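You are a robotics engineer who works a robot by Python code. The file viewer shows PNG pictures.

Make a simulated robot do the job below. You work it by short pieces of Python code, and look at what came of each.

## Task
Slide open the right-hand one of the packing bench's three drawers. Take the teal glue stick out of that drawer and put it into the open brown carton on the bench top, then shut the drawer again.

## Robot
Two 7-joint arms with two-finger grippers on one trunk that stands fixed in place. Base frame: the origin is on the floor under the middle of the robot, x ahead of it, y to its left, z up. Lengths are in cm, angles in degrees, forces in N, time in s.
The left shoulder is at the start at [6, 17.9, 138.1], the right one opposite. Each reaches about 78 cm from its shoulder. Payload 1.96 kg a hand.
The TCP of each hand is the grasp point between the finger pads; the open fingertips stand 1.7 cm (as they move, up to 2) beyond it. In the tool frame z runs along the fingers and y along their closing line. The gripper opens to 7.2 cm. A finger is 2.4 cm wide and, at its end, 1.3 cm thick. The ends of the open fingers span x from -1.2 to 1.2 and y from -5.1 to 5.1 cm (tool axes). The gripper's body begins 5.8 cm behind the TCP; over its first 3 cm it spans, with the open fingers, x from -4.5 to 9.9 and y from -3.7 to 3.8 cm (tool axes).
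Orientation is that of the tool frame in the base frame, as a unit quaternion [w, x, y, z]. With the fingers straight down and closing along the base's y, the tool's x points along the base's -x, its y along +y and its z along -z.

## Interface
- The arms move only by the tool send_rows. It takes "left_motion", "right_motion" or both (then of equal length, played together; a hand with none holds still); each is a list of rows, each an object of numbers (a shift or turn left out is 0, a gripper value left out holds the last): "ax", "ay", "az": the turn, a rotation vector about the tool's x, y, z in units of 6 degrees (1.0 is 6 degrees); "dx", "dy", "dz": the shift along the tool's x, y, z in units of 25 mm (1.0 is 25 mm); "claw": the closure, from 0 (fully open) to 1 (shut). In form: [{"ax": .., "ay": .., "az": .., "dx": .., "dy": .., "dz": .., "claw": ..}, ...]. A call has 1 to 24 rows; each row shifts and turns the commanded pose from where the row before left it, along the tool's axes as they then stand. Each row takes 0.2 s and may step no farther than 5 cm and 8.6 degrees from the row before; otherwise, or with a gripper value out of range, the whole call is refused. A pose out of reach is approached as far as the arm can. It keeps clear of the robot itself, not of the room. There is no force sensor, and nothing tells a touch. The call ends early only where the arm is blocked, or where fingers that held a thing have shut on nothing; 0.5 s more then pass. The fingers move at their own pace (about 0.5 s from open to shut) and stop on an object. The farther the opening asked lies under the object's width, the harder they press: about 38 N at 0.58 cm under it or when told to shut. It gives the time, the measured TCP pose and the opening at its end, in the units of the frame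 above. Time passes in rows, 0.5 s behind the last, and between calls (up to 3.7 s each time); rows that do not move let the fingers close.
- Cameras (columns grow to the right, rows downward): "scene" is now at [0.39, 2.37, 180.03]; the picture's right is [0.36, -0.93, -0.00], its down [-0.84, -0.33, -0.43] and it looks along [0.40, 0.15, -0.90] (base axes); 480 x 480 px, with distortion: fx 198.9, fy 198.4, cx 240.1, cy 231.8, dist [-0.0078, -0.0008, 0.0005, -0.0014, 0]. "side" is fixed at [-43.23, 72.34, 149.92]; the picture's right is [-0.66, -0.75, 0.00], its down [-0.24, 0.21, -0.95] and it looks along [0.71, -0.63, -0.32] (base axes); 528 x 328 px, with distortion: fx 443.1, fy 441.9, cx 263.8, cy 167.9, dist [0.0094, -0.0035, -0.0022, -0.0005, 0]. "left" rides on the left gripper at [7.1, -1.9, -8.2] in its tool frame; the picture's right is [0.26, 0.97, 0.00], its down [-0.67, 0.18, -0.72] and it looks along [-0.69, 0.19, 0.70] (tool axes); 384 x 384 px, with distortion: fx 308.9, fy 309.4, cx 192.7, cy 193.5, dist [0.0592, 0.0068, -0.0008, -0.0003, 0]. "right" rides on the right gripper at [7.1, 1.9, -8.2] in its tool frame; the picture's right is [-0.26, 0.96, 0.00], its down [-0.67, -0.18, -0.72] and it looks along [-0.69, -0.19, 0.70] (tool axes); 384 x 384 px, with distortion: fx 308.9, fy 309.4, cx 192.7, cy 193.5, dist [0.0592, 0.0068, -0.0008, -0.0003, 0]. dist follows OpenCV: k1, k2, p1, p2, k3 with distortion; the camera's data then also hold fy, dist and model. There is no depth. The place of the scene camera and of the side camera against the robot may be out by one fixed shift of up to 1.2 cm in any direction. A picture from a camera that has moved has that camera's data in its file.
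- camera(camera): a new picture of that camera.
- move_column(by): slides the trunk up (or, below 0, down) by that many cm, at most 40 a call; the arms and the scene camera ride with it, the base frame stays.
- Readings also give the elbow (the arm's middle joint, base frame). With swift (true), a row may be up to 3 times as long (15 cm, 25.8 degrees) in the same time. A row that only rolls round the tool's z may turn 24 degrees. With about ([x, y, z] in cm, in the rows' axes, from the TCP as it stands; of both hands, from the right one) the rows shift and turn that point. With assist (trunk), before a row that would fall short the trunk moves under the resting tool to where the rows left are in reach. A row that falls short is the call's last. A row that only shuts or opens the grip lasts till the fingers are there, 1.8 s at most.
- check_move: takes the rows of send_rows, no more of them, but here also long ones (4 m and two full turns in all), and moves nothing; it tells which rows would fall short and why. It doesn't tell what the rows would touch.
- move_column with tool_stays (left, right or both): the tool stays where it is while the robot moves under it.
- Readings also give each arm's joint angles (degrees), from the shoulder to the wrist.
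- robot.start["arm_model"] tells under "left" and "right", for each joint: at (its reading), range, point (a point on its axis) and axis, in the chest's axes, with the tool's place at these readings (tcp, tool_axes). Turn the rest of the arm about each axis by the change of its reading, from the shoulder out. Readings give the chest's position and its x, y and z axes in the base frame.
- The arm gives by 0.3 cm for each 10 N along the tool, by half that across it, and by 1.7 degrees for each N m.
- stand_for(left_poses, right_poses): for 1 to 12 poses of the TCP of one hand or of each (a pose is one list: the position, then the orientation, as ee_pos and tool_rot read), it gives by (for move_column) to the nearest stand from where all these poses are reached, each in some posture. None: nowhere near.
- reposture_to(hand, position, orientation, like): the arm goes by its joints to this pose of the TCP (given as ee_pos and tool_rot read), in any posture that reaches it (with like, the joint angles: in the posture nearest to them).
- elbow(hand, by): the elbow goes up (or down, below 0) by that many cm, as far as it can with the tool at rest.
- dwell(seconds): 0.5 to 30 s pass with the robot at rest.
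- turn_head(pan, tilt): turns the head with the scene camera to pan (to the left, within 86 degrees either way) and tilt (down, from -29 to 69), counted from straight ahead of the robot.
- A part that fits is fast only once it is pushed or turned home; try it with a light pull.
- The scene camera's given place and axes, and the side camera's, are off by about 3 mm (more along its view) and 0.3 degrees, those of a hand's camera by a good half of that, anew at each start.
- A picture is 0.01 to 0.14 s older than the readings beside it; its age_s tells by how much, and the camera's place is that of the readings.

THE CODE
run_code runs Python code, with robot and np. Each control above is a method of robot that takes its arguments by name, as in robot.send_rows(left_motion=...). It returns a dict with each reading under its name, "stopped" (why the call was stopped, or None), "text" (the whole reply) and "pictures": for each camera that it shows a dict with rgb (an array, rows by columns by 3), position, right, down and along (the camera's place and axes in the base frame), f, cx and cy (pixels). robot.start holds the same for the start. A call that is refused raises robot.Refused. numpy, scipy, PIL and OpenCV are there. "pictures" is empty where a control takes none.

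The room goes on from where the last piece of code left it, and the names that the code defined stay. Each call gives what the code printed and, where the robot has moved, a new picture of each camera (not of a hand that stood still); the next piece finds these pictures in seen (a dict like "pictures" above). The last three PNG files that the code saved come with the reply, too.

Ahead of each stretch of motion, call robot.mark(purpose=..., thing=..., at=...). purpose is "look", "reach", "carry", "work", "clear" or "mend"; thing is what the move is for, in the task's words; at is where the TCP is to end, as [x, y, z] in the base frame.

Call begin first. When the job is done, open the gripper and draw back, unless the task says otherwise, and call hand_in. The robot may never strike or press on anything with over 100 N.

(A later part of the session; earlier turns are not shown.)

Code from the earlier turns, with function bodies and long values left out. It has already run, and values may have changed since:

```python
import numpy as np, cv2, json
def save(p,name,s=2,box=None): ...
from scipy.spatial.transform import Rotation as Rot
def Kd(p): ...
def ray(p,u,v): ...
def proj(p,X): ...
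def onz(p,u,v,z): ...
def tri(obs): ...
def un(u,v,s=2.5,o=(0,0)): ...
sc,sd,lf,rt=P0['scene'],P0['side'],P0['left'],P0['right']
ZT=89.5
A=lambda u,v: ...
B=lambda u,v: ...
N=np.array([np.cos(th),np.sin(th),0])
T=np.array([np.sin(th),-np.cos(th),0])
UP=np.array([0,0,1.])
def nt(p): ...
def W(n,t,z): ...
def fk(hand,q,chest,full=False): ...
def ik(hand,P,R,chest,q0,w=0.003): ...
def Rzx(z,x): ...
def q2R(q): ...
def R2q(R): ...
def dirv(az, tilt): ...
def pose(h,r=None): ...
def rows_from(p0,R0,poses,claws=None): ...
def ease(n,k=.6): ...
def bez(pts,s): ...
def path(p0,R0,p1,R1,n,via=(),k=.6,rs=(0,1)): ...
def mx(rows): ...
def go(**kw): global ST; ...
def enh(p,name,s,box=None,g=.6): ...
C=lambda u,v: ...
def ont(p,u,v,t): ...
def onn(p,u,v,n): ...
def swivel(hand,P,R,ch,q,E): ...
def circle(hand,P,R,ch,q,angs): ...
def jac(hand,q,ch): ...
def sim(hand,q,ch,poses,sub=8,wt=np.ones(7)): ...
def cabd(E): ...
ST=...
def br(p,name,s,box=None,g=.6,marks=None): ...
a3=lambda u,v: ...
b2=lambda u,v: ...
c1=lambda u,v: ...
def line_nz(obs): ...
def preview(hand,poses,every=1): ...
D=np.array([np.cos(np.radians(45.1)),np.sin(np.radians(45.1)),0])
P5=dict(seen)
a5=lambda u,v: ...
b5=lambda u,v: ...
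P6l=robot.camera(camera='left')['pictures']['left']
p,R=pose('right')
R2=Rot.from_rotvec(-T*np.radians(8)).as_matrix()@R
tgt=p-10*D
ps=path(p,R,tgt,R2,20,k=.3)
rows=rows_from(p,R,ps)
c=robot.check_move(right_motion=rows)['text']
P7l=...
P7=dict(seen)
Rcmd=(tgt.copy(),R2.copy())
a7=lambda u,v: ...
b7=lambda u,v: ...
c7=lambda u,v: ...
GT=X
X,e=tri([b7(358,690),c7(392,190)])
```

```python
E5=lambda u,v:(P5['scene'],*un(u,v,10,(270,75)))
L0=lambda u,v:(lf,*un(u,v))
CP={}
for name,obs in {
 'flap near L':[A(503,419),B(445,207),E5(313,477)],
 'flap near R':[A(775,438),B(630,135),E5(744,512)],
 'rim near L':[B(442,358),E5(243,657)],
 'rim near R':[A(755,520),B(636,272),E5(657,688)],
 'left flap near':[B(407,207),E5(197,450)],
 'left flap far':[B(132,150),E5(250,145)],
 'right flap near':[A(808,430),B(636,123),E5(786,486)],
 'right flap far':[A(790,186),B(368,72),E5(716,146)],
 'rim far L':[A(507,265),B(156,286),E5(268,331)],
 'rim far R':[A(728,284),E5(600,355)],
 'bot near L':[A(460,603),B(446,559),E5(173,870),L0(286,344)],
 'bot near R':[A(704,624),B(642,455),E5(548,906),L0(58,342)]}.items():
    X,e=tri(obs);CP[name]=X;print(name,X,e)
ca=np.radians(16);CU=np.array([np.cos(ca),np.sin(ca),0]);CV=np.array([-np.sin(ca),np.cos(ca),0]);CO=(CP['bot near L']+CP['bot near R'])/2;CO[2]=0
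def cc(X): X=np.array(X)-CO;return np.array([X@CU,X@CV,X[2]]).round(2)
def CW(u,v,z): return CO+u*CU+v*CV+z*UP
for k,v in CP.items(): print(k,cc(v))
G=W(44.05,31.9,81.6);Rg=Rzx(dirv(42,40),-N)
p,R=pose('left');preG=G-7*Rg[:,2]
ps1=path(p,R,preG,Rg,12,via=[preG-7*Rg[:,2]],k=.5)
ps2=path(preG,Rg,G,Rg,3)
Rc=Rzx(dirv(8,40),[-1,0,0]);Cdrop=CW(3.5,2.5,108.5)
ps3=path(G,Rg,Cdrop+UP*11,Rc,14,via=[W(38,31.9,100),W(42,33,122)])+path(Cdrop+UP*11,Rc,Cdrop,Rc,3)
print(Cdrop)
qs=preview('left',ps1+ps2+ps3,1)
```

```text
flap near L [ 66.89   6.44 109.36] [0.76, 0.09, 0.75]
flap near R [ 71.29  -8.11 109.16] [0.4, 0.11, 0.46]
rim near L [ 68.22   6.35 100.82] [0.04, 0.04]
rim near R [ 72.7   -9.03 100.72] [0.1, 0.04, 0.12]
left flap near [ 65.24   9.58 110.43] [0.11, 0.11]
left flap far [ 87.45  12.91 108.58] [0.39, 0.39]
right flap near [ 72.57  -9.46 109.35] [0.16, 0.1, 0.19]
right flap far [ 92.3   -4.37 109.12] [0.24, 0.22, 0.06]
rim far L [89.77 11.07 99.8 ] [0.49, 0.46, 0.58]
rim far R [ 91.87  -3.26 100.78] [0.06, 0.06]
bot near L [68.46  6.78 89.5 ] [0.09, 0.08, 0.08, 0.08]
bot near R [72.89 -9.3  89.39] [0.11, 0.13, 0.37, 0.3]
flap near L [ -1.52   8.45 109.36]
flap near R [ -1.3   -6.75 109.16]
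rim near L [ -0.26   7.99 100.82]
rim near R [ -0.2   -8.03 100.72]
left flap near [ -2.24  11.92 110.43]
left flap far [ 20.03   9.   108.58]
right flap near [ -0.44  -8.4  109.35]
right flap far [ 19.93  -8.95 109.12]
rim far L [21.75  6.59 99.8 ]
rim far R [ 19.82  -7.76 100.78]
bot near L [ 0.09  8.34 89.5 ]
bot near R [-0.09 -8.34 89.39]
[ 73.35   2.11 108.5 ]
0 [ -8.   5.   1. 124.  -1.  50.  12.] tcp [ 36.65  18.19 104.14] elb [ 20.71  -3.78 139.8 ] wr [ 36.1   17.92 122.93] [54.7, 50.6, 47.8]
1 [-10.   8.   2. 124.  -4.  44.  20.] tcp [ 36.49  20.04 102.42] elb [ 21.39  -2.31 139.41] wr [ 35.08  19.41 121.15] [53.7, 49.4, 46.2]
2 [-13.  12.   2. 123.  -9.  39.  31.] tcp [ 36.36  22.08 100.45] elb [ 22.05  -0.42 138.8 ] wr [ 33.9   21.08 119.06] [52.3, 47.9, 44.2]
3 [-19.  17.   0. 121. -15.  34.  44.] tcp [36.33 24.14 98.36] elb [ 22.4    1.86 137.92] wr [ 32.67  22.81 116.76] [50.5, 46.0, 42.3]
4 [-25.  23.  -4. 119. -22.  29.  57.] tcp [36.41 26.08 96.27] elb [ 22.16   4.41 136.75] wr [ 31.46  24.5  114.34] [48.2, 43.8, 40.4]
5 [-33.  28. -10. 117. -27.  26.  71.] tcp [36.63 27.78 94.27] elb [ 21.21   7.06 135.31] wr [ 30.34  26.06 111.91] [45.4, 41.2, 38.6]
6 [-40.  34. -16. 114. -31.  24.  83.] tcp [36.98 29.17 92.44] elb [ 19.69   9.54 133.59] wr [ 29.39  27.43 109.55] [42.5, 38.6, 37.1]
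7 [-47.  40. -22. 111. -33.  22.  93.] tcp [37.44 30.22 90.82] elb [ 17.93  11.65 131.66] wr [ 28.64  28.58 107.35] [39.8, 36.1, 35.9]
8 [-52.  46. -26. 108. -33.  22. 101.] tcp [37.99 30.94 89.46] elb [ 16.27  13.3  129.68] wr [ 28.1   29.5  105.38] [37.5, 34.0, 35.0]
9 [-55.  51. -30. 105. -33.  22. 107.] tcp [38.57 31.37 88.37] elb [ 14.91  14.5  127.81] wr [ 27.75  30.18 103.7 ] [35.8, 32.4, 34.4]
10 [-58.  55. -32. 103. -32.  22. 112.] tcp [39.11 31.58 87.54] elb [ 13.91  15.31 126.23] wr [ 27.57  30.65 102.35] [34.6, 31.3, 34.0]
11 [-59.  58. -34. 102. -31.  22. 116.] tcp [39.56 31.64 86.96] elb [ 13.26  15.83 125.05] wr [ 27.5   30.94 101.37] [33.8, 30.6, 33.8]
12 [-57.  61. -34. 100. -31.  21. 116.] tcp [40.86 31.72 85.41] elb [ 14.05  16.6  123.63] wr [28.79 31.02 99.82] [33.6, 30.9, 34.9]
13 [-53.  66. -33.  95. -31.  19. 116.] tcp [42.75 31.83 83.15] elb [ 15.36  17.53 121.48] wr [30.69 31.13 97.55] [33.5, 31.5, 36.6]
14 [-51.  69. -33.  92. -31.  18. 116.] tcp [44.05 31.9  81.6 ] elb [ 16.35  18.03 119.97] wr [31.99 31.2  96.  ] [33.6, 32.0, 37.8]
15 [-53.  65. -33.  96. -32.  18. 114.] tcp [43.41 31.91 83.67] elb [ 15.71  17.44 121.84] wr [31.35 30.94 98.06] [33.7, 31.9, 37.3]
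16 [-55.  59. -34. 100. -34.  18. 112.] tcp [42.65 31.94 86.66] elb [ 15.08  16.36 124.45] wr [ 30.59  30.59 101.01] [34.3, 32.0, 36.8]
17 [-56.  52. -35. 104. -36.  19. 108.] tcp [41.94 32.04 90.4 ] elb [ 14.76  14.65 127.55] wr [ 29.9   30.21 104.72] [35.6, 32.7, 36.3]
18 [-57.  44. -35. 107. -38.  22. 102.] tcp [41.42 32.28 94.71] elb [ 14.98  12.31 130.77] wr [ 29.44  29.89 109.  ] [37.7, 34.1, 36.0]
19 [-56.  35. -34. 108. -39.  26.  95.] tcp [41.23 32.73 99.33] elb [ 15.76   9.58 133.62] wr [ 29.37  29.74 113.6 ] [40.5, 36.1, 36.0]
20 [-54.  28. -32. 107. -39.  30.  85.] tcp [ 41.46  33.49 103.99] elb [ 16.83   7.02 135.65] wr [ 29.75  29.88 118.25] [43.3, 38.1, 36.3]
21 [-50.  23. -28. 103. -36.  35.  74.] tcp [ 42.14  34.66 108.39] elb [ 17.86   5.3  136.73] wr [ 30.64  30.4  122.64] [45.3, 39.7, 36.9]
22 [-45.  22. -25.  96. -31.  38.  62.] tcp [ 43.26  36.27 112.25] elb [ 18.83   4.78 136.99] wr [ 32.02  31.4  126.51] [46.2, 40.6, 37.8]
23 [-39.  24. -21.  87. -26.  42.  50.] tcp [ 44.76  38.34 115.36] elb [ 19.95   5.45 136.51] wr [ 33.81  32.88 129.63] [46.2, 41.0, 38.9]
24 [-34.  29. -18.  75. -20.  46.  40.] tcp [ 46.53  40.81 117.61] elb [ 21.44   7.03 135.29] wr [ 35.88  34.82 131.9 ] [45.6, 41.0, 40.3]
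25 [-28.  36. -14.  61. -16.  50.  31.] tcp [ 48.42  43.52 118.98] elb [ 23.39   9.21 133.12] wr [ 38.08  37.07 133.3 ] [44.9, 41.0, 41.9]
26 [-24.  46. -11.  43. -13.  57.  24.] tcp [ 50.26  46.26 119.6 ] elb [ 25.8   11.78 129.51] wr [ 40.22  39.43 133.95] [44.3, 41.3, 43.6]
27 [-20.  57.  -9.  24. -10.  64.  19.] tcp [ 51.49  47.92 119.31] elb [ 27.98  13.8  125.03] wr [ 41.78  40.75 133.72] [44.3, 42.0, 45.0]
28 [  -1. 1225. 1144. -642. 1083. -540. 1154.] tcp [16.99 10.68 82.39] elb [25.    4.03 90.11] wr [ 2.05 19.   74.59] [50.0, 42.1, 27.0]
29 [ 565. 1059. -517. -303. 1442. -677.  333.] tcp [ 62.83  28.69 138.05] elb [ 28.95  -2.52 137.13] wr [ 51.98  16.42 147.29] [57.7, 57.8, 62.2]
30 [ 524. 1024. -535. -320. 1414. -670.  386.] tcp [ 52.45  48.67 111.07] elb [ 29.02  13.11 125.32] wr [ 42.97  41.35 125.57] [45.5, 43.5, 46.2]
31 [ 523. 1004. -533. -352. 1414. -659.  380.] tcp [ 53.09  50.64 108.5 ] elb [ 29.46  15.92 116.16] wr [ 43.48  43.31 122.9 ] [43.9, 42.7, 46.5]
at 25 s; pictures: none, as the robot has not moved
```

```python
G=W(44.05,31.9,81.8);preG=G-7*Rg[:,2]
p,R=pose('left')
ps1=path(p,R,preG,Rg,12,via=[preG-6*Rg[:,2]],k=.5)
rl=rows_from(p,R,ps1,list(np.linspace(0,.35,13)[1:]))
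pr,Rr=Rcmd
psr=path(pr,Rr,pr+1.25*D,Rr,3,k=0);psr+=[psr[-1]]*9
rr=rows_from(pr,Rr,psr);Rcmd=psr[-1]
c=robot.check_move(left_motion=rl,right_motion=rr)['text'];print(mx(rl),c)
if 'every row' in c:
    robot.mark(purpose="reach",thing="teal glue stick",at=[float(v) for v in G])
    r=go(left_motion=rl,right_motion=rr)
    print(nt(ST['left_ee_pos']),nt(preG),nt(ST['right_ee_pos']))
    P8l=robot.camera(camera='left')['pictures']['left']
    br(P8l,'a.png',3,None,.7,[W(44.05,31.9,z) for z in (74.3,77,80,81.8,83.65)])
```

```text
(np.float64(2.967867073160588), np.float64(6.2807858873570455)) every row is in reach
clock: 28.4
left_ee_pos: [50.29, 5.65, 87.39]
left_tool_rot: [0.326, -0.367, 0.864, 0.108]
left_width: 4.59
left_joint angles: [-60.0, 57.4, -35.2, 103.0, -30.5, 21.5, 115.1]
left_elbow: [19.85, -2.16, 125.26]
right_ee_pos: [31.65, -21.24, 79.66]
right_tool_rot: [0.182, 0.337, 0.811, 0.442]
right_width: 0.0
right_joint angles: [0.6, 78.1, -29.2, 130.5, -57.7, -95.3, 84.4]
right_elbow: [33.01, -19.61, 115.69]
left joints allow a turn about the tool's z of: [310.0, -110.0]
right joints allow a turn about the tool's z of: [100.0, -70.0]
trunk travel left (down, up): [-67.6, 31.4]
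chest position: [0.25, -0.11, 113.05]
chest axes: [[1.0, 0.0, -0.0023], [0.0, 1.0, 0.0003], [0.0023, -0.0003, 1.0]]
head pan, tilt: [21.1, 64.7]
[39.39 31.77 87.39] [39.56 31.64 87.16] [ 7.17 37.44 79.66]
at 28 s; pictures: scene, left, side, a.png
```

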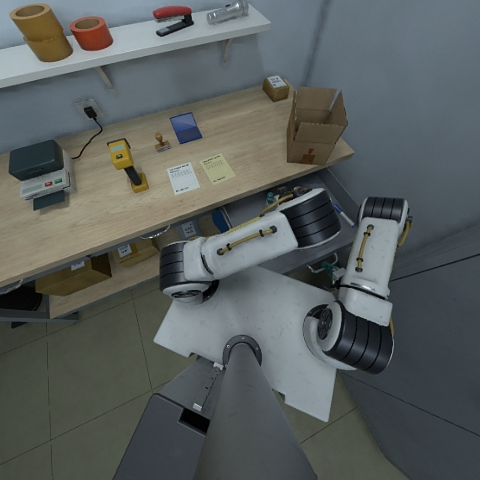

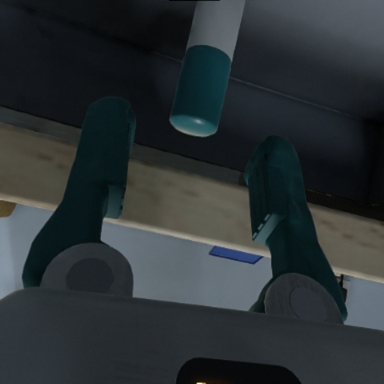

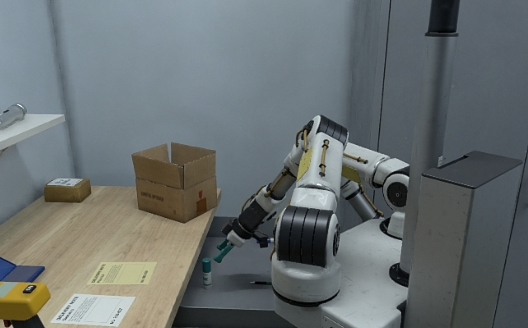

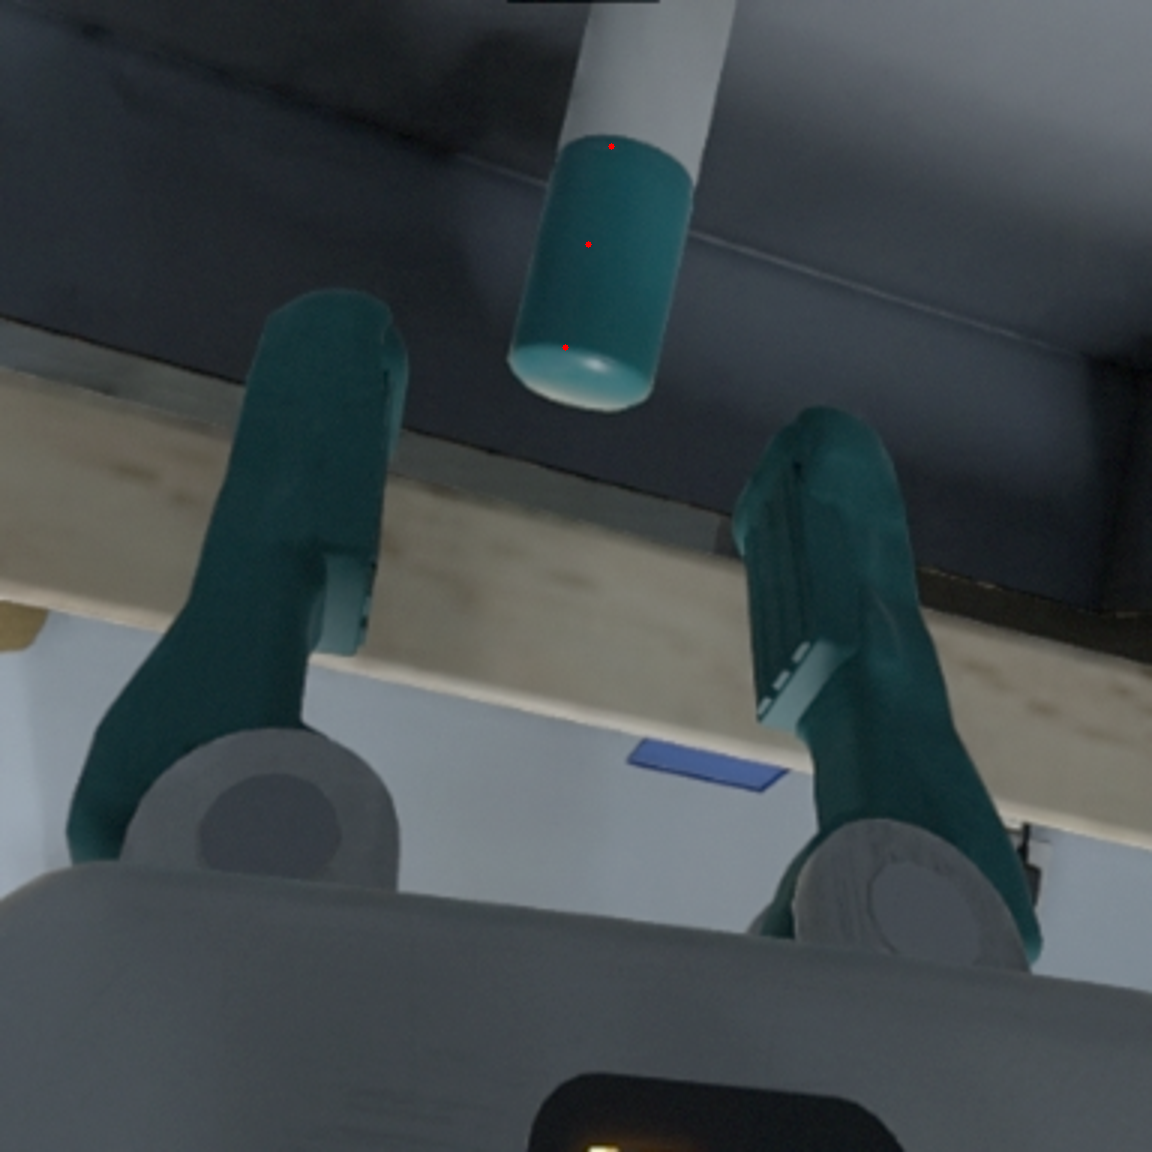

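```python
c8=lambda u,v:(P8l,*un(u,v,3))
X,e=tri([c8(581,375),c7(281,619),b7(343,238)]);print(nt(X),e)
X,e=tri([c8(581,375),b7(343,238)]);print(nt(X),e)
X,e=tri([c8(581,375),c7(281,619)]);print(nt(X),e)
Xn=onn(*c8(581,375),44.05);print(nt(Xn))
r1=ray(*c8(535,250))[1];r2=ray(*c8(676,280))[1];ang=np.arccos(r1@r2)
print('dia',ang*np.linalg.norm(onn(*c8(605,265),44.05)-P8l['position']))
p,R=pose('left')
def on_toolx(pp,u,v,x):
    o,r=ray(pp,u,v);o=R.T@(o-p);r=R.T@r;return o+r*(x-o[0])/r[0]
for x in (1.2,1.6,2.0): print('pivots',on_toolx(*c8(270,832),x),on_toolx(*c8(924,915),x))
print('pads',on_toolx(*c8(374,562),1.15),on_toolx(*c8(812,640),1.15),on_toolx(*c8(358,652),-1.15),on_toolx(*c8(757,718),-1.15))
print('stick top in tool',R.T@(Xn-p))
print('bench edge',nt(onn(*c8(560,715),45.9)),nt(onn(*c8(560,517),45.9)))
```

```text
[43.94 31.56 83.99] [0.09, 0.15, 0.18]
[43.95 31.47 83.97] [0.12, 0.12]
[43.87 31.58 84.14] [0.05, 0.05]
[44.05 31.52 84.05]
dia 2.489919131490153
pivots [ 1.2  -2.42 -4.98] [ 1.2   2.47 -4.94]
pivots [ 1.6  -2.39 -5.19] [ 1.6   2.18 -5.16]
pivots [ 2.   -2.36 -5.4 ] [ 2.    1.88 -5.37]
pads [ 1.15 -2.15 -2.27] [ 1.15  2.09 -2.22] [-1.15 -2.2  -1.46] [-1.15  2.61 -1.44]
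stick top in tool [-1.42  0.46  5.54]
bench edge [45.9  30.21 89.86] [45.9  31.05 86.21]
at 28 s; pictures: none, as the robot has not moved
```

```python
G=W(44.0,31.6,82.0)
p,R=pose('left')
ps=path(p,R,G,Rg,6,k=.9)
rl=rows_from(p,R,ps,[.35,.35,.37,.4,.42,.45])+[dict(claw=.5),dict(claw=.58),dict(claw=.66),dict(claw=.8)]
robot.mark(purpose="reach",thing="teal glue stick",at=[float(v) for v in G])
r=go(left_motion=rl)
print(nt(ST['left_ee_pos']))
br(robot.camera(camera='side')['pictures']['side'],'a.png',8,(170,200,290,300),.6)
```

```text
clock: 32.0
left_ee_pos: [53.25, 8.84, 81.88]
left_tool_rot: [0.323, -0.372, 0.863, 0.111]
left_width: 2.37
left_joint angles: [-52.1, 68.6, -34.0, 94.0, -29.3, 17.2, 114.5]
left_elbow: [23.64, -1.34, 120.14]
right_ee_pos: [31.65, -21.24, 79.66]
right_tool_rot: [0.181, 0.337, 0.811, 0.442]
right_width: 0.0
right_joint angles: [0.6, 78.2, -29.2, 130.5, -57.7, -95.3, 84.4]
right_elbow: [33.07, -19.59, 115.87]
left joints allow a turn about the tool's z of: [310.0, -130.0]
trunk travel left (down, up): [-67.6, 31.4]
chest position: [0.26, -0.11, 113.05]
chest axes: [[1.0, 0.0001, -0.0024], [0.0, 1.0, 0.0003], [0.0024, -0.0003, 1.0]]
head pan, tilt: [21.1, 64.7]
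[43.74 31.63 81.88]
at 32 s; pictures: scene, left, side, a.png
```

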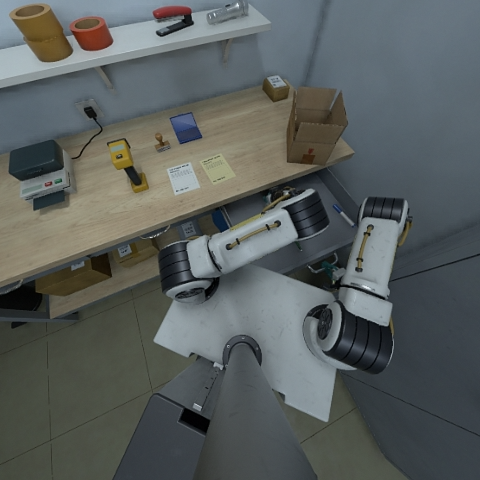

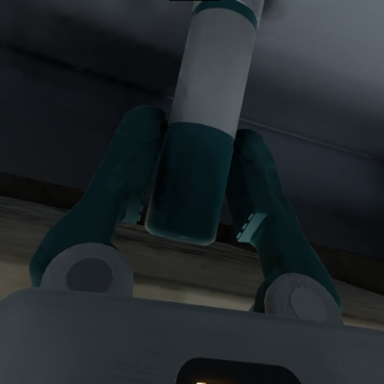

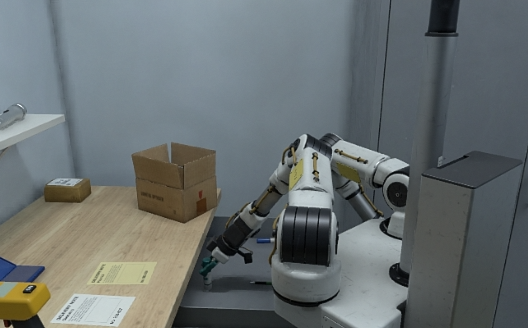

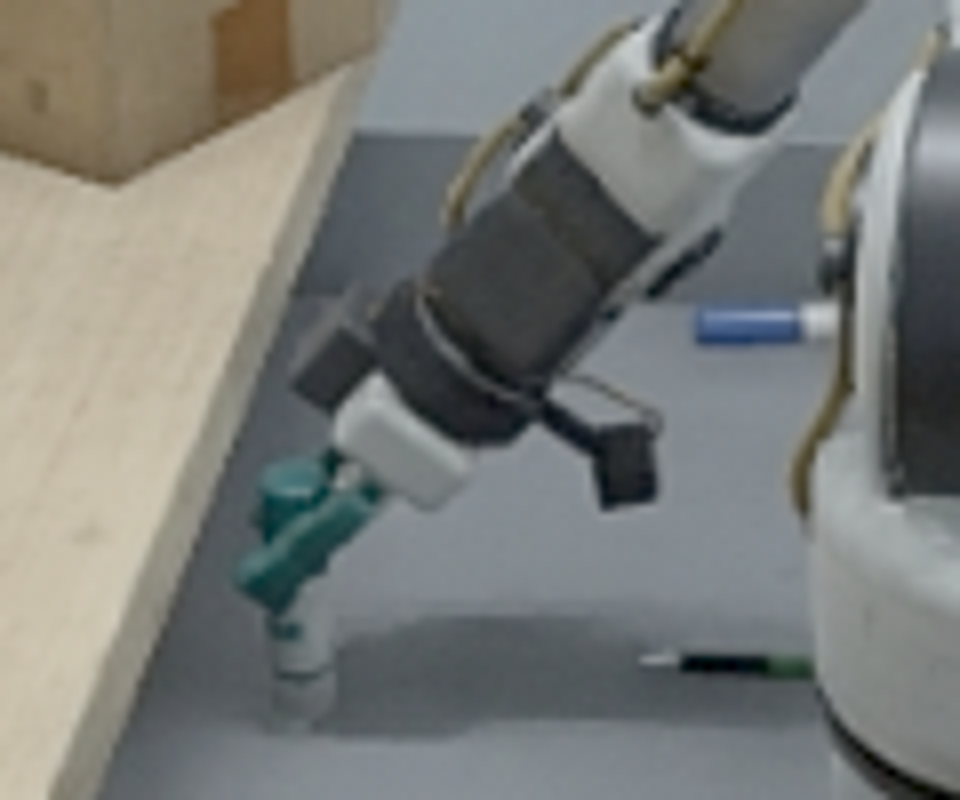

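```python
from scipy.spatial import cKDTree
def boxpts(x,y,z,s=.6):
    g=np.meshgrid(*[np.linspace(a,b,max(2,int((b-a)/s)+1)) for a,b in (x,y,z)]);return np.stack([v.ravel() for v in g],1)
def cyl(a,b,r,s=.6):
    a,b=np.array(a,float),np.array(b,float);d=b-a;L=np.linalg.norm(d);d/=L;e=np.cross(d,[.3,.9,.1]);e/=np.linalg.norm(e);f=np.cross(d,e)
    return np.array([a+d*l+r*(np.cos(t)*e+np.sin(t)*f) for l in np.linspace(0,L,int(L/s)+2) for t in np.linspace(0,2*np.pi,18,endpoint=False)])
def quad(a,b,c,d,n=50):
    return np.array([(1-t)*((1-s)*a+s*b)+t*((1-s)*d+s*c) for s in np.linspace(0,1,n) for t in np.linspace(0,1,n//2)])
p,R=pose('left')
stick=(cyl(W(44,31.6,74.3),W(44,31.6,84),1.25)-p)@R
SB=(W(44,31.6,74.3)-p)@R
parts={'stick':stick,'fing':boxpts((-1.4,1.4),(-3.9,3.9),(-5.8,2)),'body':np.r_[boxpts((-4.5,2.6),(-3.8,3.8),(-8.8,-5.8)),cyl([0,0,-8.5],[0,0,-22],4)],'cam':np.r_[boxpts((6,10.8),(-4.2,.2),(-12,-6.9)),cyl([3,-.8,-10.5],[8,-2,-10.5],.8)]}
cart=np.r_[quad(CW(0,8.3,89.5),CW(0,-8.3,89.5),CW(-.2,-8.3,100.8),CW(-.2,8.3,100.8)),quad(CW(-.2,8,100.8),CW(-.2,-8,100.8),CW(-1.4,-7.6,109.4),CW(-1.4,8,109.4)),
  quad(CW(0,8.3,89.5),CW(20.5,8.3,89.5),CW(20.5,8.3,100.8),CW(0,8.3,100.8)),quad(CW(0,8.3,100.8),CW(20.5,8.3,100.8),CW(20.3,9.6,109.4),CW(-.5,9.8,109.6)),
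  quad(CW(0,-8.3,89.5),CW(20.5,-8.3,89.5),CW(20.5,-8.8,109.3),CW(0,-8.6,109.3)),quad(CW(20.5,8.3,89.5),CW(20.5,-8.3,89.5),CW(21,-8,109.3),CW(21,8,109.3))]
ktree=cKDTree(cart)
def clear(p,R):
    out={}
    for k,v in parts.items():
        X=v@R.T+p
        db=np.hypot(np.maximum(45.85-X@N,0),np.maximum(np.maximum(X[:,2]-89.6,86.1-X[:,2]),0)).min()
        out[k]=(round(float(db),1),round(float(ktree.query(X)[0].min()),1))
    return out
Rup=Rzx(dirv(6,58),[-1,0,0]);Rup=Rzx(dirv(6,58),-dirv(6,90));Rc=Rzx(dirv(6,44),-dirv(6,90))
Cup=CW(2.8,2.2,119.0);Cdrop=CW(3.6,2.2,108.4)
psA=path(p,R,Cup,Rup,22,via=[W(38.5,31.6,96),W(37,33,123)],k=.7,rs=(.2,.95))
psB=path(Cup,Rup,Cdrop,Rc,8,k=.8)
qs=sim('left',ST['left_joint angles'],np.array(ST['chest position']),psA+psB,sub=4)
for (pp,RR),q in zip(psA+psB,qs):
    print(q.round(0),nt(pp),cc(RR@SB+pp),clear(pp,RR))
rl=rows_from(p,R,psA);print(mx(rl),robot.check_move(left_motion=rl)['text'])
print(robot.check_move(left_motion=rows_from(p,R,psA[1::2]+psB))['text'])
```

```text
[-52.  67. -34.  95. -29.  18. 114.] [43.46 31.63 82.65] [-14.    14.53  75.07] {'stick': (1.6, 14.9), 'fing': (2.5, 13.1), 'body': (2.7, 13.1), 'cam': (10.9, 20.7)}
[-53.  65. -34.  96. -30.  18. 113.] [43.08 31.64 83.8 ] [-14.33  14.34  76.22] {'stick': (1.3, 14.8), 'fing': (2.1, 12.7), 'body': (3.3, 13.3), 'cam': (11.3, 20.8)}
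[-54.  62. -34.  98. -30.  19. 113.] [42.61 31.66 85.32] [-14.73  14.09  77.74] {'stick': (1.7, 14.7), 'fing': (1.5, 12.4), 'body': (4.5, 13.6), 'cam': (11.8, 20.9)}
[-55.  58. -34. 100. -30.  21. 111.] [42.09 31.7  87.22] [-15.16  13.8   79.64] {'stick': (2.2, 14.9), 'fing': (1.4, 12.1), 'body': (6.3, 14.0), 'cam': (12.7, 21.2)}
[-56.  54. -35. 102. -30.  23. 110.] [41.56 31.79 89.48] [-15.58  13.47  81.9 ] {'stick': (2.8, 15.1), 'fing': (1.9, 12.1), 'body': (8.3, 14.3), 'cam': (13.4, 21.6)}
[-57.  50. -35. 103. -31.  25. 108.] [41.06 31.94 92.05] [-15.91  13.1   84.47] {'stick': (3.3, 15.3), 'fing': (2.9, 12.4), 'body': (10.6, 14.6), 'cam': (14.4, 22.0)}
[-60.  45. -37. 106. -33.  26. 107.] [40.62 32.17 94.89] [-16.    12.72  87.32] {'stick': (3.5, 15.4), 'fing': (5.2, 12.6), 'body': (12.9, 14.8), 'cam': (15.7, 22.6)}
[-62.  40. -39. 108. -36.  27. 105.] [40.29 32.52 97.93] [-15.93  12.29  90.37] {'stick': (3.8, 15.2), 'fing': (7.5, 12.7), 'body': (15.2, 14.8), 'cam': (17.3, 23.1)}
[-64.  36. -41. 109. -39.  28. 103.] [ 40.11  33.01 101.06] [-15.66  11.79  93.52] {'stick': (5.4, 14.7), 'fing': (10.0, 12.6), 'body': (17.4, 14.7), 'cam': (19.1, 23.0)}
[-66.  31. -42. 109. -41.  29.  99.] [ 40.11  33.66 104.2 ] [-15.13  11.24  96.69] {'stick': (8.0, 14.0), 'fing': (12.8, 11.9), 'body': (19.7, 14.9), 'cam': (21.0, 22.7)}
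[-66.  28. -43. 108. -43.  31.  95.] [ 40.32  34.5  107.24] [-14.33  10.61  99.75] {'stick': (10.8, 13.0), 'fing': (15.6, 11.1), 'body': (22.0, 15.4), 'cam': (22.6, 22.1)}
[-65.  25. -43. 105. -43.  31.  91.] [ 40.77  35.54 110.07] [-13.23   9.92 102.62] {'stick': (13.4, 11.6), 'fing': (18.2, 10.2), 'body': (24.1, 16.2), 'cam': (23.8, 21.5)}
[-63.  23. -41. 102. -43.  32.  85.] [ 41.45  36.77 112.6 ] [-11.83   9.15 105.2 ] {'stick': (15.8, 9.7), 'fing': (20.6, 9.7), 'body': (26.0, 16.9), 'cam': (24.7, 20.8)}
[-60.  23. -39.  98. -41.  31.  79.] [ 42.37  38.2  114.77] [-10.14   8.32 107.41] {'stick': (17.8, 7.7), 'fing': (22.7, 9.5), 'body': (27.6, 17.3), 'cam': (25.4, 20.0)}
[-56.  24. -37.  93. -39.  30.  72.] [ 43.49  39.8  116.52] [ -8.2    7.45 109.2 ] {'stick': (19.4, 5.6), 'fing': (24.5, 9.3), 'body': (28.8, 17.1), 'cam': (25.9, 19.0)}
[-51.  26. -34.  88. -36.  29.  66.] [ 44.79  41.52 117.83] [ -6.06   6.53 110.56] {'stick': (20.7, 3.8), 'fing': (25.8, 8.5), 'body': (29.7, 16.2), 'cam': (26.0, 17.6)}
[-45.  29. -30.  82. -32.  28.  60.] [ 46.21  43.31 118.72] [ -3.79   5.61 111.49] {'stick': (21.6, 2.7), 'fing': (26.7, 7.9), 'body': (30.3, 15.0), 'cam': (25.9, 16.0)}
[-40.  32. -26.  76. -29.  28.  54.] [ 47.67  45.11 119.21] [ -1.5    4.71 112.03] {'stick': (22.1, 2.6), 'fing': (27.3, 7.6), 'body': (30.6, 13.7), 'cam': (25.6, 14.4)}
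[-35.  36. -23.  69. -27.  28.  49.] [ 49.11  46.82 119.39] [  0.71   3.87 112.25] {'stick': (22.3, 2.6), 'fing': (27.5, 7.7), 'body': (30.7, 12.5), 'cam': (25.1, 12.5)}
[-31.  40. -20.  62. -25.  28.  45.] [ 50.43  48.37 119.35] [  2.69   3.13 112.24] {'stick': (22.2, 3.8), 'fing': (27.5, 7.9), 'body': (30.6, 11.6), 'cam': (24.6, 10.8)}
[-28.  45. -17.  54. -23.  31.  42.] [ 51.53  49.65 119.18] [  4.28   2.55 112.07] {'stick': (22.1, 5.0), 'fing': (27.3, 8.2), 'body': (30.5, 10.9), 'cam': (24.3, 9.3)}
[-26.  49. -16.  48. -22.  33.  40.] [ 52.34  50.57 119.  ] [  5.43   2.14 111.89] {'stick': (21.9, 6.0), 'fing': (27.2, 8.2), 'body': (30.3, 10.6), 'cam': (24.0, 8.3)}
[-26.  49. -15.  48. -21.  33.  40.] [ 52.38  50.6  118.37] [  5.38   2.16 111.22] {'stick': (21.2, 5.8), 'fing': (26.5, 7.6), 'body': (29.7, 10.0), 'cam': (23.6, 8.0)}
[-25.  50. -14.  47. -20.  34.  39.] [ 52.46  50.64 117.14] [  5.27   2.19 109.93] {'stick': (20.0, 5.3), 'fing': (25.3, 6.6), 'body': (28.7, 9.0), 'cam': (22.7, 7.5)}
[-24.  52. -13.  45. -19.  36.  38.] [ 52.56  50.7  115.52] [  5.13   2.24 108.22] {'stick': (18.3, 4.8), 'fing': (23.6, 5.3), 'body': (27.3, 7.6), 'cam': (21.5, 6.8)}
[-23.  54. -11.  43. -18.  37.  36.] [ 52.68  50.77 113.7 ] [  4.96   2.3  106.32] {'stick': (16.5, 4.4), 'fing': (21.8, 4.2), 'body': (25.7, 6.0), 'cam': (20.2, 5.9)}
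[-22.  57. -10.  41. -17.  39.  35.] [ 52.8   50.84 111.88] [  4.79   2.35 104.44] {'stick': (14.6, 4.1), 'fing': (19.9, 3.2), 'body': (24.2, 4.4), 'cam': (18.9, 4.9)}
[-21.  60.  -9.  38. -16.  41.  34.] [ 52.91  50.9  110.26] [  4.64   2.4  102.77] {'stick': (13.0, 3.8), 'fing': (18.3, 2.1), 'body': (22.8, 3.0), 'cam': (17.8, 4.3)}
[-20.  62.  -8.  36. -16.  42.  33.] [ 52.99  50.94 109.03] [  4.52   2.43 101.51] {'stick': (11.8, 3.5), 'fing': (17.0, 1.4), 'body': (21.7, 1.9), 'cam': (16.9, 4.0)}
[-20.  63.  -7.  34. -15.  43.  32.] [ 53.03  50.97 108.4 ] [  4.46   2.45 100.87] {'stick': (11.2, 3.4), 'fing': (16.4, 1.1), 'body': (21.2, 1.4), 'cam': (16.4, 3.9)}
(np.float64(3.2055242254253944), np.float64(3.519320546145134)) every row is in reach
every row is in reach
at 32 s; pictures: scene, side
```

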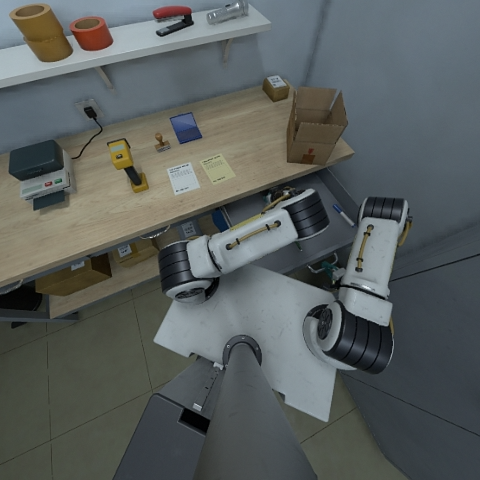

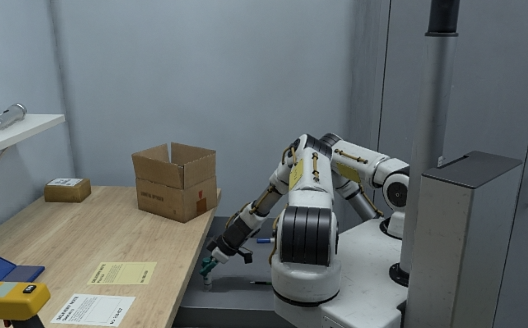

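```python
p,R=pose('left')
Cup=CW(2.9,2.2,118.6)
psA=path(p,R,Cup,Rup,22,via=[W(37.5,31.6,95),W(38,33,124.5)],k=.7,rs=(.2,.95))
rl=rows_from(p,R,psA)
print(min(min(min(v) for v in clear(a,b).values()) for a,b in psA))
c=robot.check_move(left_motion=rl)['text'];print(c)
if 'every row' in c:
    robot.mark(purpose="carry",thing="teal glue stick, into the open brown carton",at=[float(v) for v in Cdrop])
    r=go(left_motion=rl)
    print(cc(ST['left_ee_pos']))
    P9l=robot.camera(camera='left')['pictures']['left'];P9s=robot.camera(camera='side')['pictures']['side']
    br(P9l,'a.png',3,None,.7,[CW(-1.4,v,109.3) for v in range(-7,9)]+[CW(0,v,100.8) for v in range(-8,9,2)]+[CW(u,8.3,100.8) for u in range(0,21,2)]+[CW(u,-8.3,100.8) for u in range(0,21,2)])
    br(P9s,'b.png',6,(110,80,270,230),.7)
```

```text
1.4
every row is in reach
clock: 37.5
left_ee_pos: [72.97, 1.66, 118.8]
left_tool_rot: [0.483, -0.042, 0.874, 0.027]
left_width: 2.37
left_joint angles: [-26.9, 48.5, -16.4, 48.3, -21.2, 32.8, 40.0]
left_elbow: [26.44, 8.56, 128.63]
right_ee_pos: [31.66, -21.24, 79.66]
right_tool_rot: [0.182, 0.337, 0.811, 0.443]
right_width: 0.0
right_joint angles: [0.6, 78.1, -29.3, 130.6, -57.8, -95.5, 84.3]
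right_elbow: [33.07, -19.59, 115.87]
left joints allow a turn about the tool's z of: [220.0, -150.0]
trunk travel left (down, up): [-67.6, 31.4]
chest position: [0.29, -0.13, 113.09]
chest axes: [[1.0, 0.0, -0.0029], [0.0, 1.0, 0.0002], [0.0029, -0.0002, 1.0]]
head pan, tilt: [21.1, 64.7]
[  3.01   2.17 118.8 ]
at 38 s; pictures: scene, left, side, a.png, b.png
```

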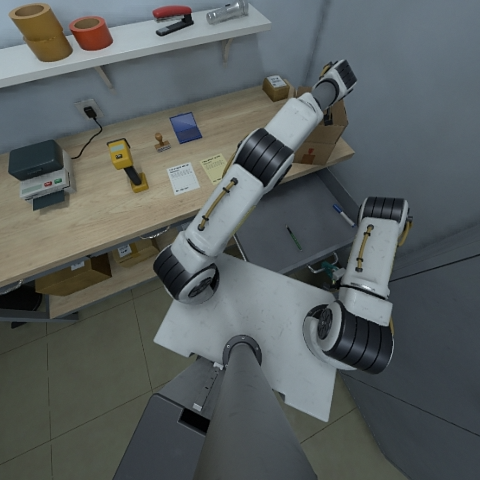

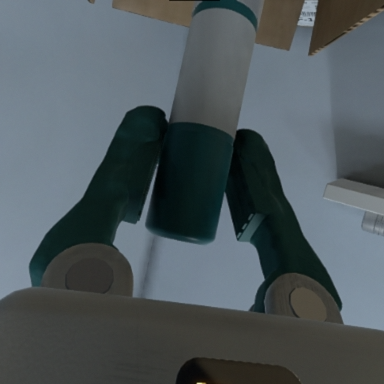

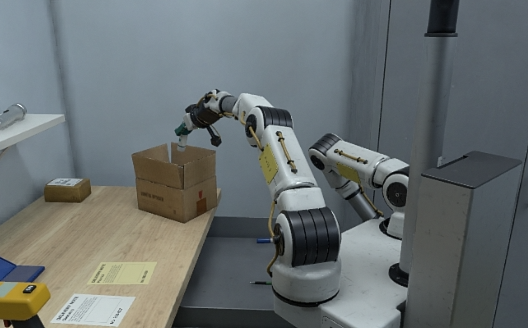

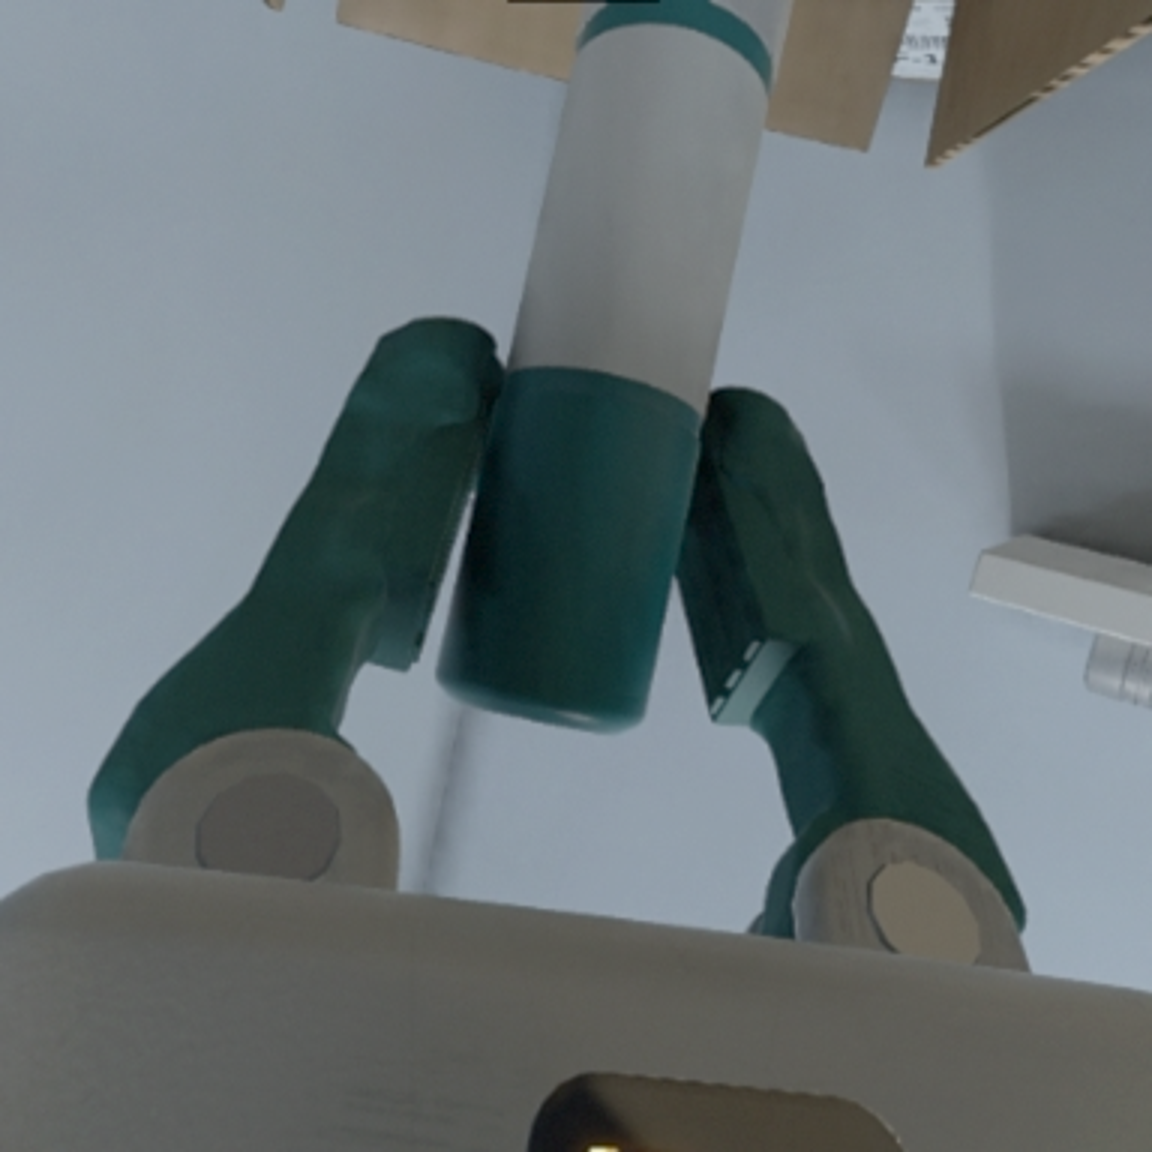

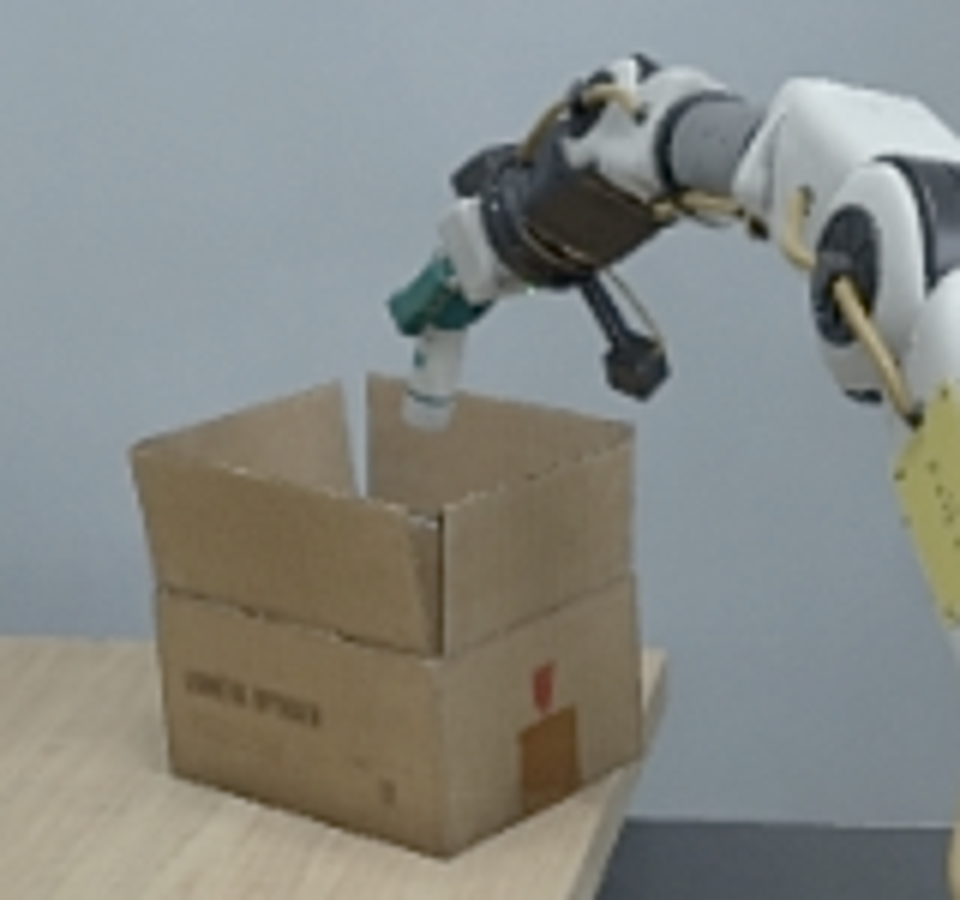

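```python
c9=lambda u,v:(P9l,*un(u,v,3))
print(cc(tri([c9(338,22),B(340,80),A(762,174)])[0]),tri([c9(338,22),B(340,80),A(762,174)])[1])
print(cc(tri([c9(867,151),A(522,155),E5(300,115)])[0]),cc(tri([c9(927,166),B(132,150),E5(250,145)])[0]))
p,R=pose('left')
Rc=Rzx(dirv(8,42),-dirv(8,90));Cdrop=CW(3.4,2.2,108.4)
psB=path(p,R,Cdrop,Rc,9,k=.8)
print(clear(*psB[-1]),cc(Rc@SB+Cdrop))
qs=preview('left',psB,4)
rl=rows_from(p,R,psB)
c=robot.check_move(left_motion=rl)['text'];print(c)
if 'every row' in c:
    robot.mark(purpose="carry",thing="teal glue stick, into the open brown carton",at=[float(v) for v in Cdrop])
    r=go(left_motion=rl)
    print(cc(ST['left_ee_pos']))
    br(robot.camera(camera='side')['pictures']['side'],'b.png',6,(110,80,270,230),.7)
```

```text
[ 20.65  -7.28 109.2 ] [0.32, 0.21, 0.16]
[ 20.03   7.57 109.59] [ 19.65   9.19 109.14]
{'stick': (11.2, 3.0), 'fing': (16.4, 1.1), 'body': (21.4, 1.6), 'cam': (17.0, 4.2)} [  3.99   2.52 100.85]
0 [-26.  50. -15.  47. -20.  34.  39.] tcp [ 52.52  50.71 118.28] elb [ 25.13  13.12 128.05] wr [ 40.3   40.72 128.5 ] [42.9, 40.0, 43.6]
4 [-23.  57. -11.  40. -17.  41.  36.] tcp [ 52.71  50.8  112.79] elb [ 26.73  14.3  125.06] wr [ 41.61  42.06 125.2 ] [43.1, 40.7, 44.7]
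8 [-20.  66.  -8.  28. -14.  49.  33.] tcp [ 52.86  50.87 108.4 ] elb [ 28.26  15.37 120.93] wr [ 42.85  43.24 122.37] [43.4, 41.4, 45.9]
every row is in reach
clock: 39.6
left_ee_pos: [73.21, 1.68, 108.21]
left_tool_rot: [0.359, -0.066, 0.931, 0.023]
left_width: 2.37
left_joint angles: [-20.7, 64.2, -8.7, 31.0, -13.9, 47.5, 33.6]
left_elbow: [30.27, 9.01, 121.75]
right_ee_pos: [31.66, -21.24, 79.66]
right_tool_rot: [0.182, 0.337, 0.811, 0.443]
right_width: 0.0
right_joint angles: [0.6, 78.1, -29.3, 130.6, -57.9, -95.5, 84.3]
right_elbow: [33.07, -19.59, 115.87]
left joints allow a turn about the tool's z of: [210.0, -140.0]
trunk travel left (down, up): [-67.6, 31.4]
chest position: [0.34, -0.12, 113.09]
chest axes: [[1.0, 0.0, -0.0033], [0.0, 1.0, 0.0001], [0.0033, -0.0001, 1.0]]
head pan, tilt: [21.1, 64.7]
[  3.25   2.13 108.21]
at 40 s; pictures: scene, left, side, b.png
```

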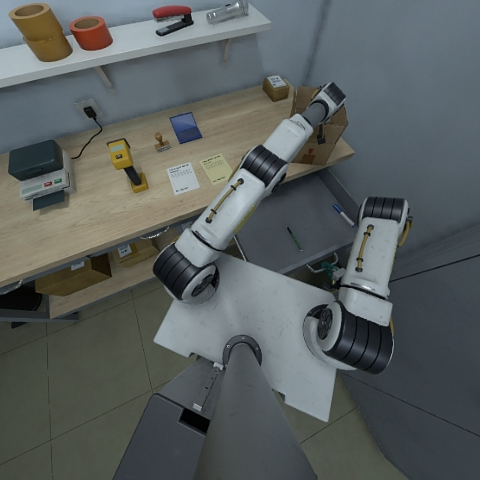

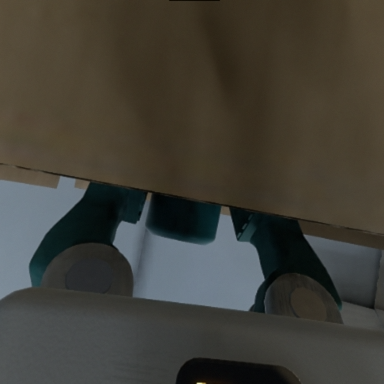

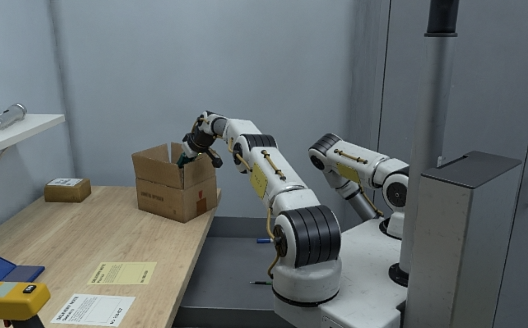

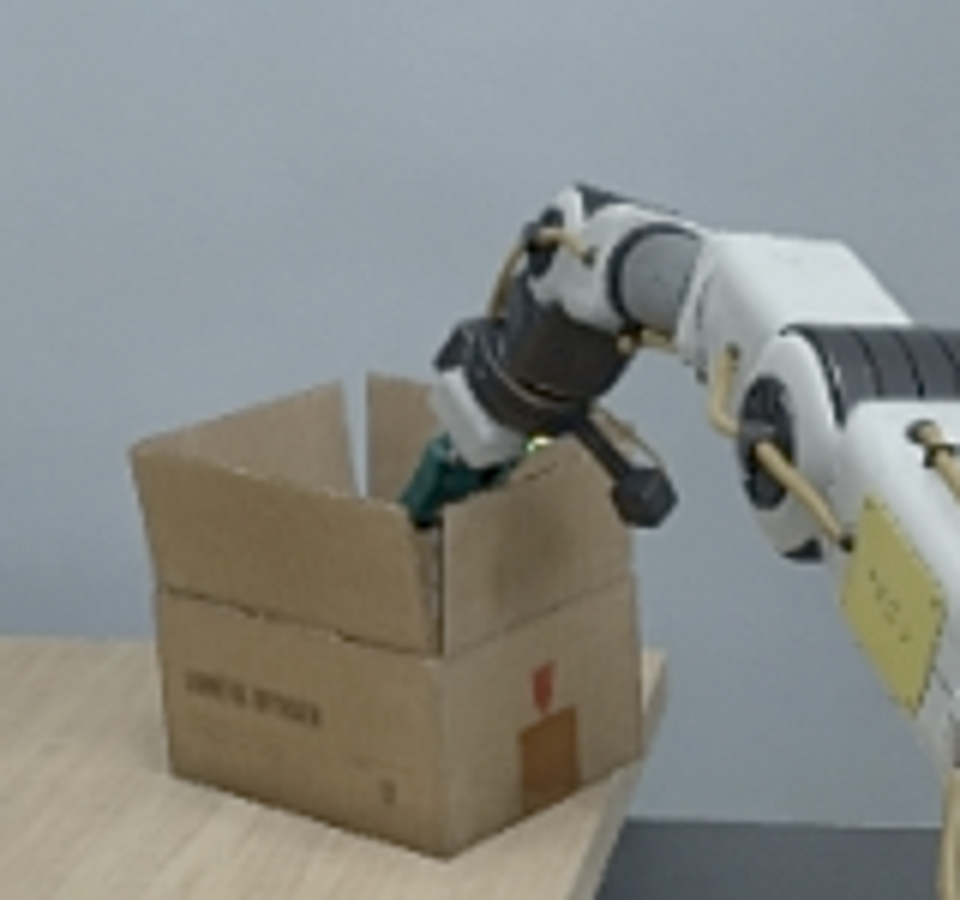

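```python
Lrest=np.array([48,14,118.])
robot.mark(purpose="clear",thing="teal glue stick, let go in the carton",at=[float(v) for v in Lrest])
r=go(left_motion=[dict(claw=.7),dict(claw=.65),dict(claw=.6),dict(claw=.5)])
br(robot.camera(camera='side')['pictures']['side'],'b.png',6,(110,80,270,230),.7)
```

```text
clock: 41.0
left_ee_pos: [73.25, 1.71, 108.18]
left_tool_rot: [0.355, -0.065, 0.932, 0.024]
left_width: 3.63
left_joint angles: [-20.4, 65.1, -8.4, 29.3, -13.7, 48.5, 33.2]
left_elbow: [30.47, 9.44, 121.36]
right_ee_pos: [31.66, -21.24, 79.66]
right_tool_rot: [0.182, 0.337, 0.811, 0.443]
right_width: 0.0
right_joint angles: [0.6, 78.1, -29.3, 130.6, -57.9, -95.5, 84.3]
right_elbow: [33.07, -19.59, 115.87]
left joints allow a turn about the tool's z of: [210.0, -140.0]
trunk travel left (down, up): [-67.6, 31.4]
chest position: [0.31, -0.13, 113.09]
chest axes: [[1.0, 0.0, -0.003], [0.0, 1.0, 0.0001], [0.003, -0.0001, 1.0]]
head pan, tilt: [21.1, 64.7]
at 41 s; pictures: scene, left, side, b.png
```

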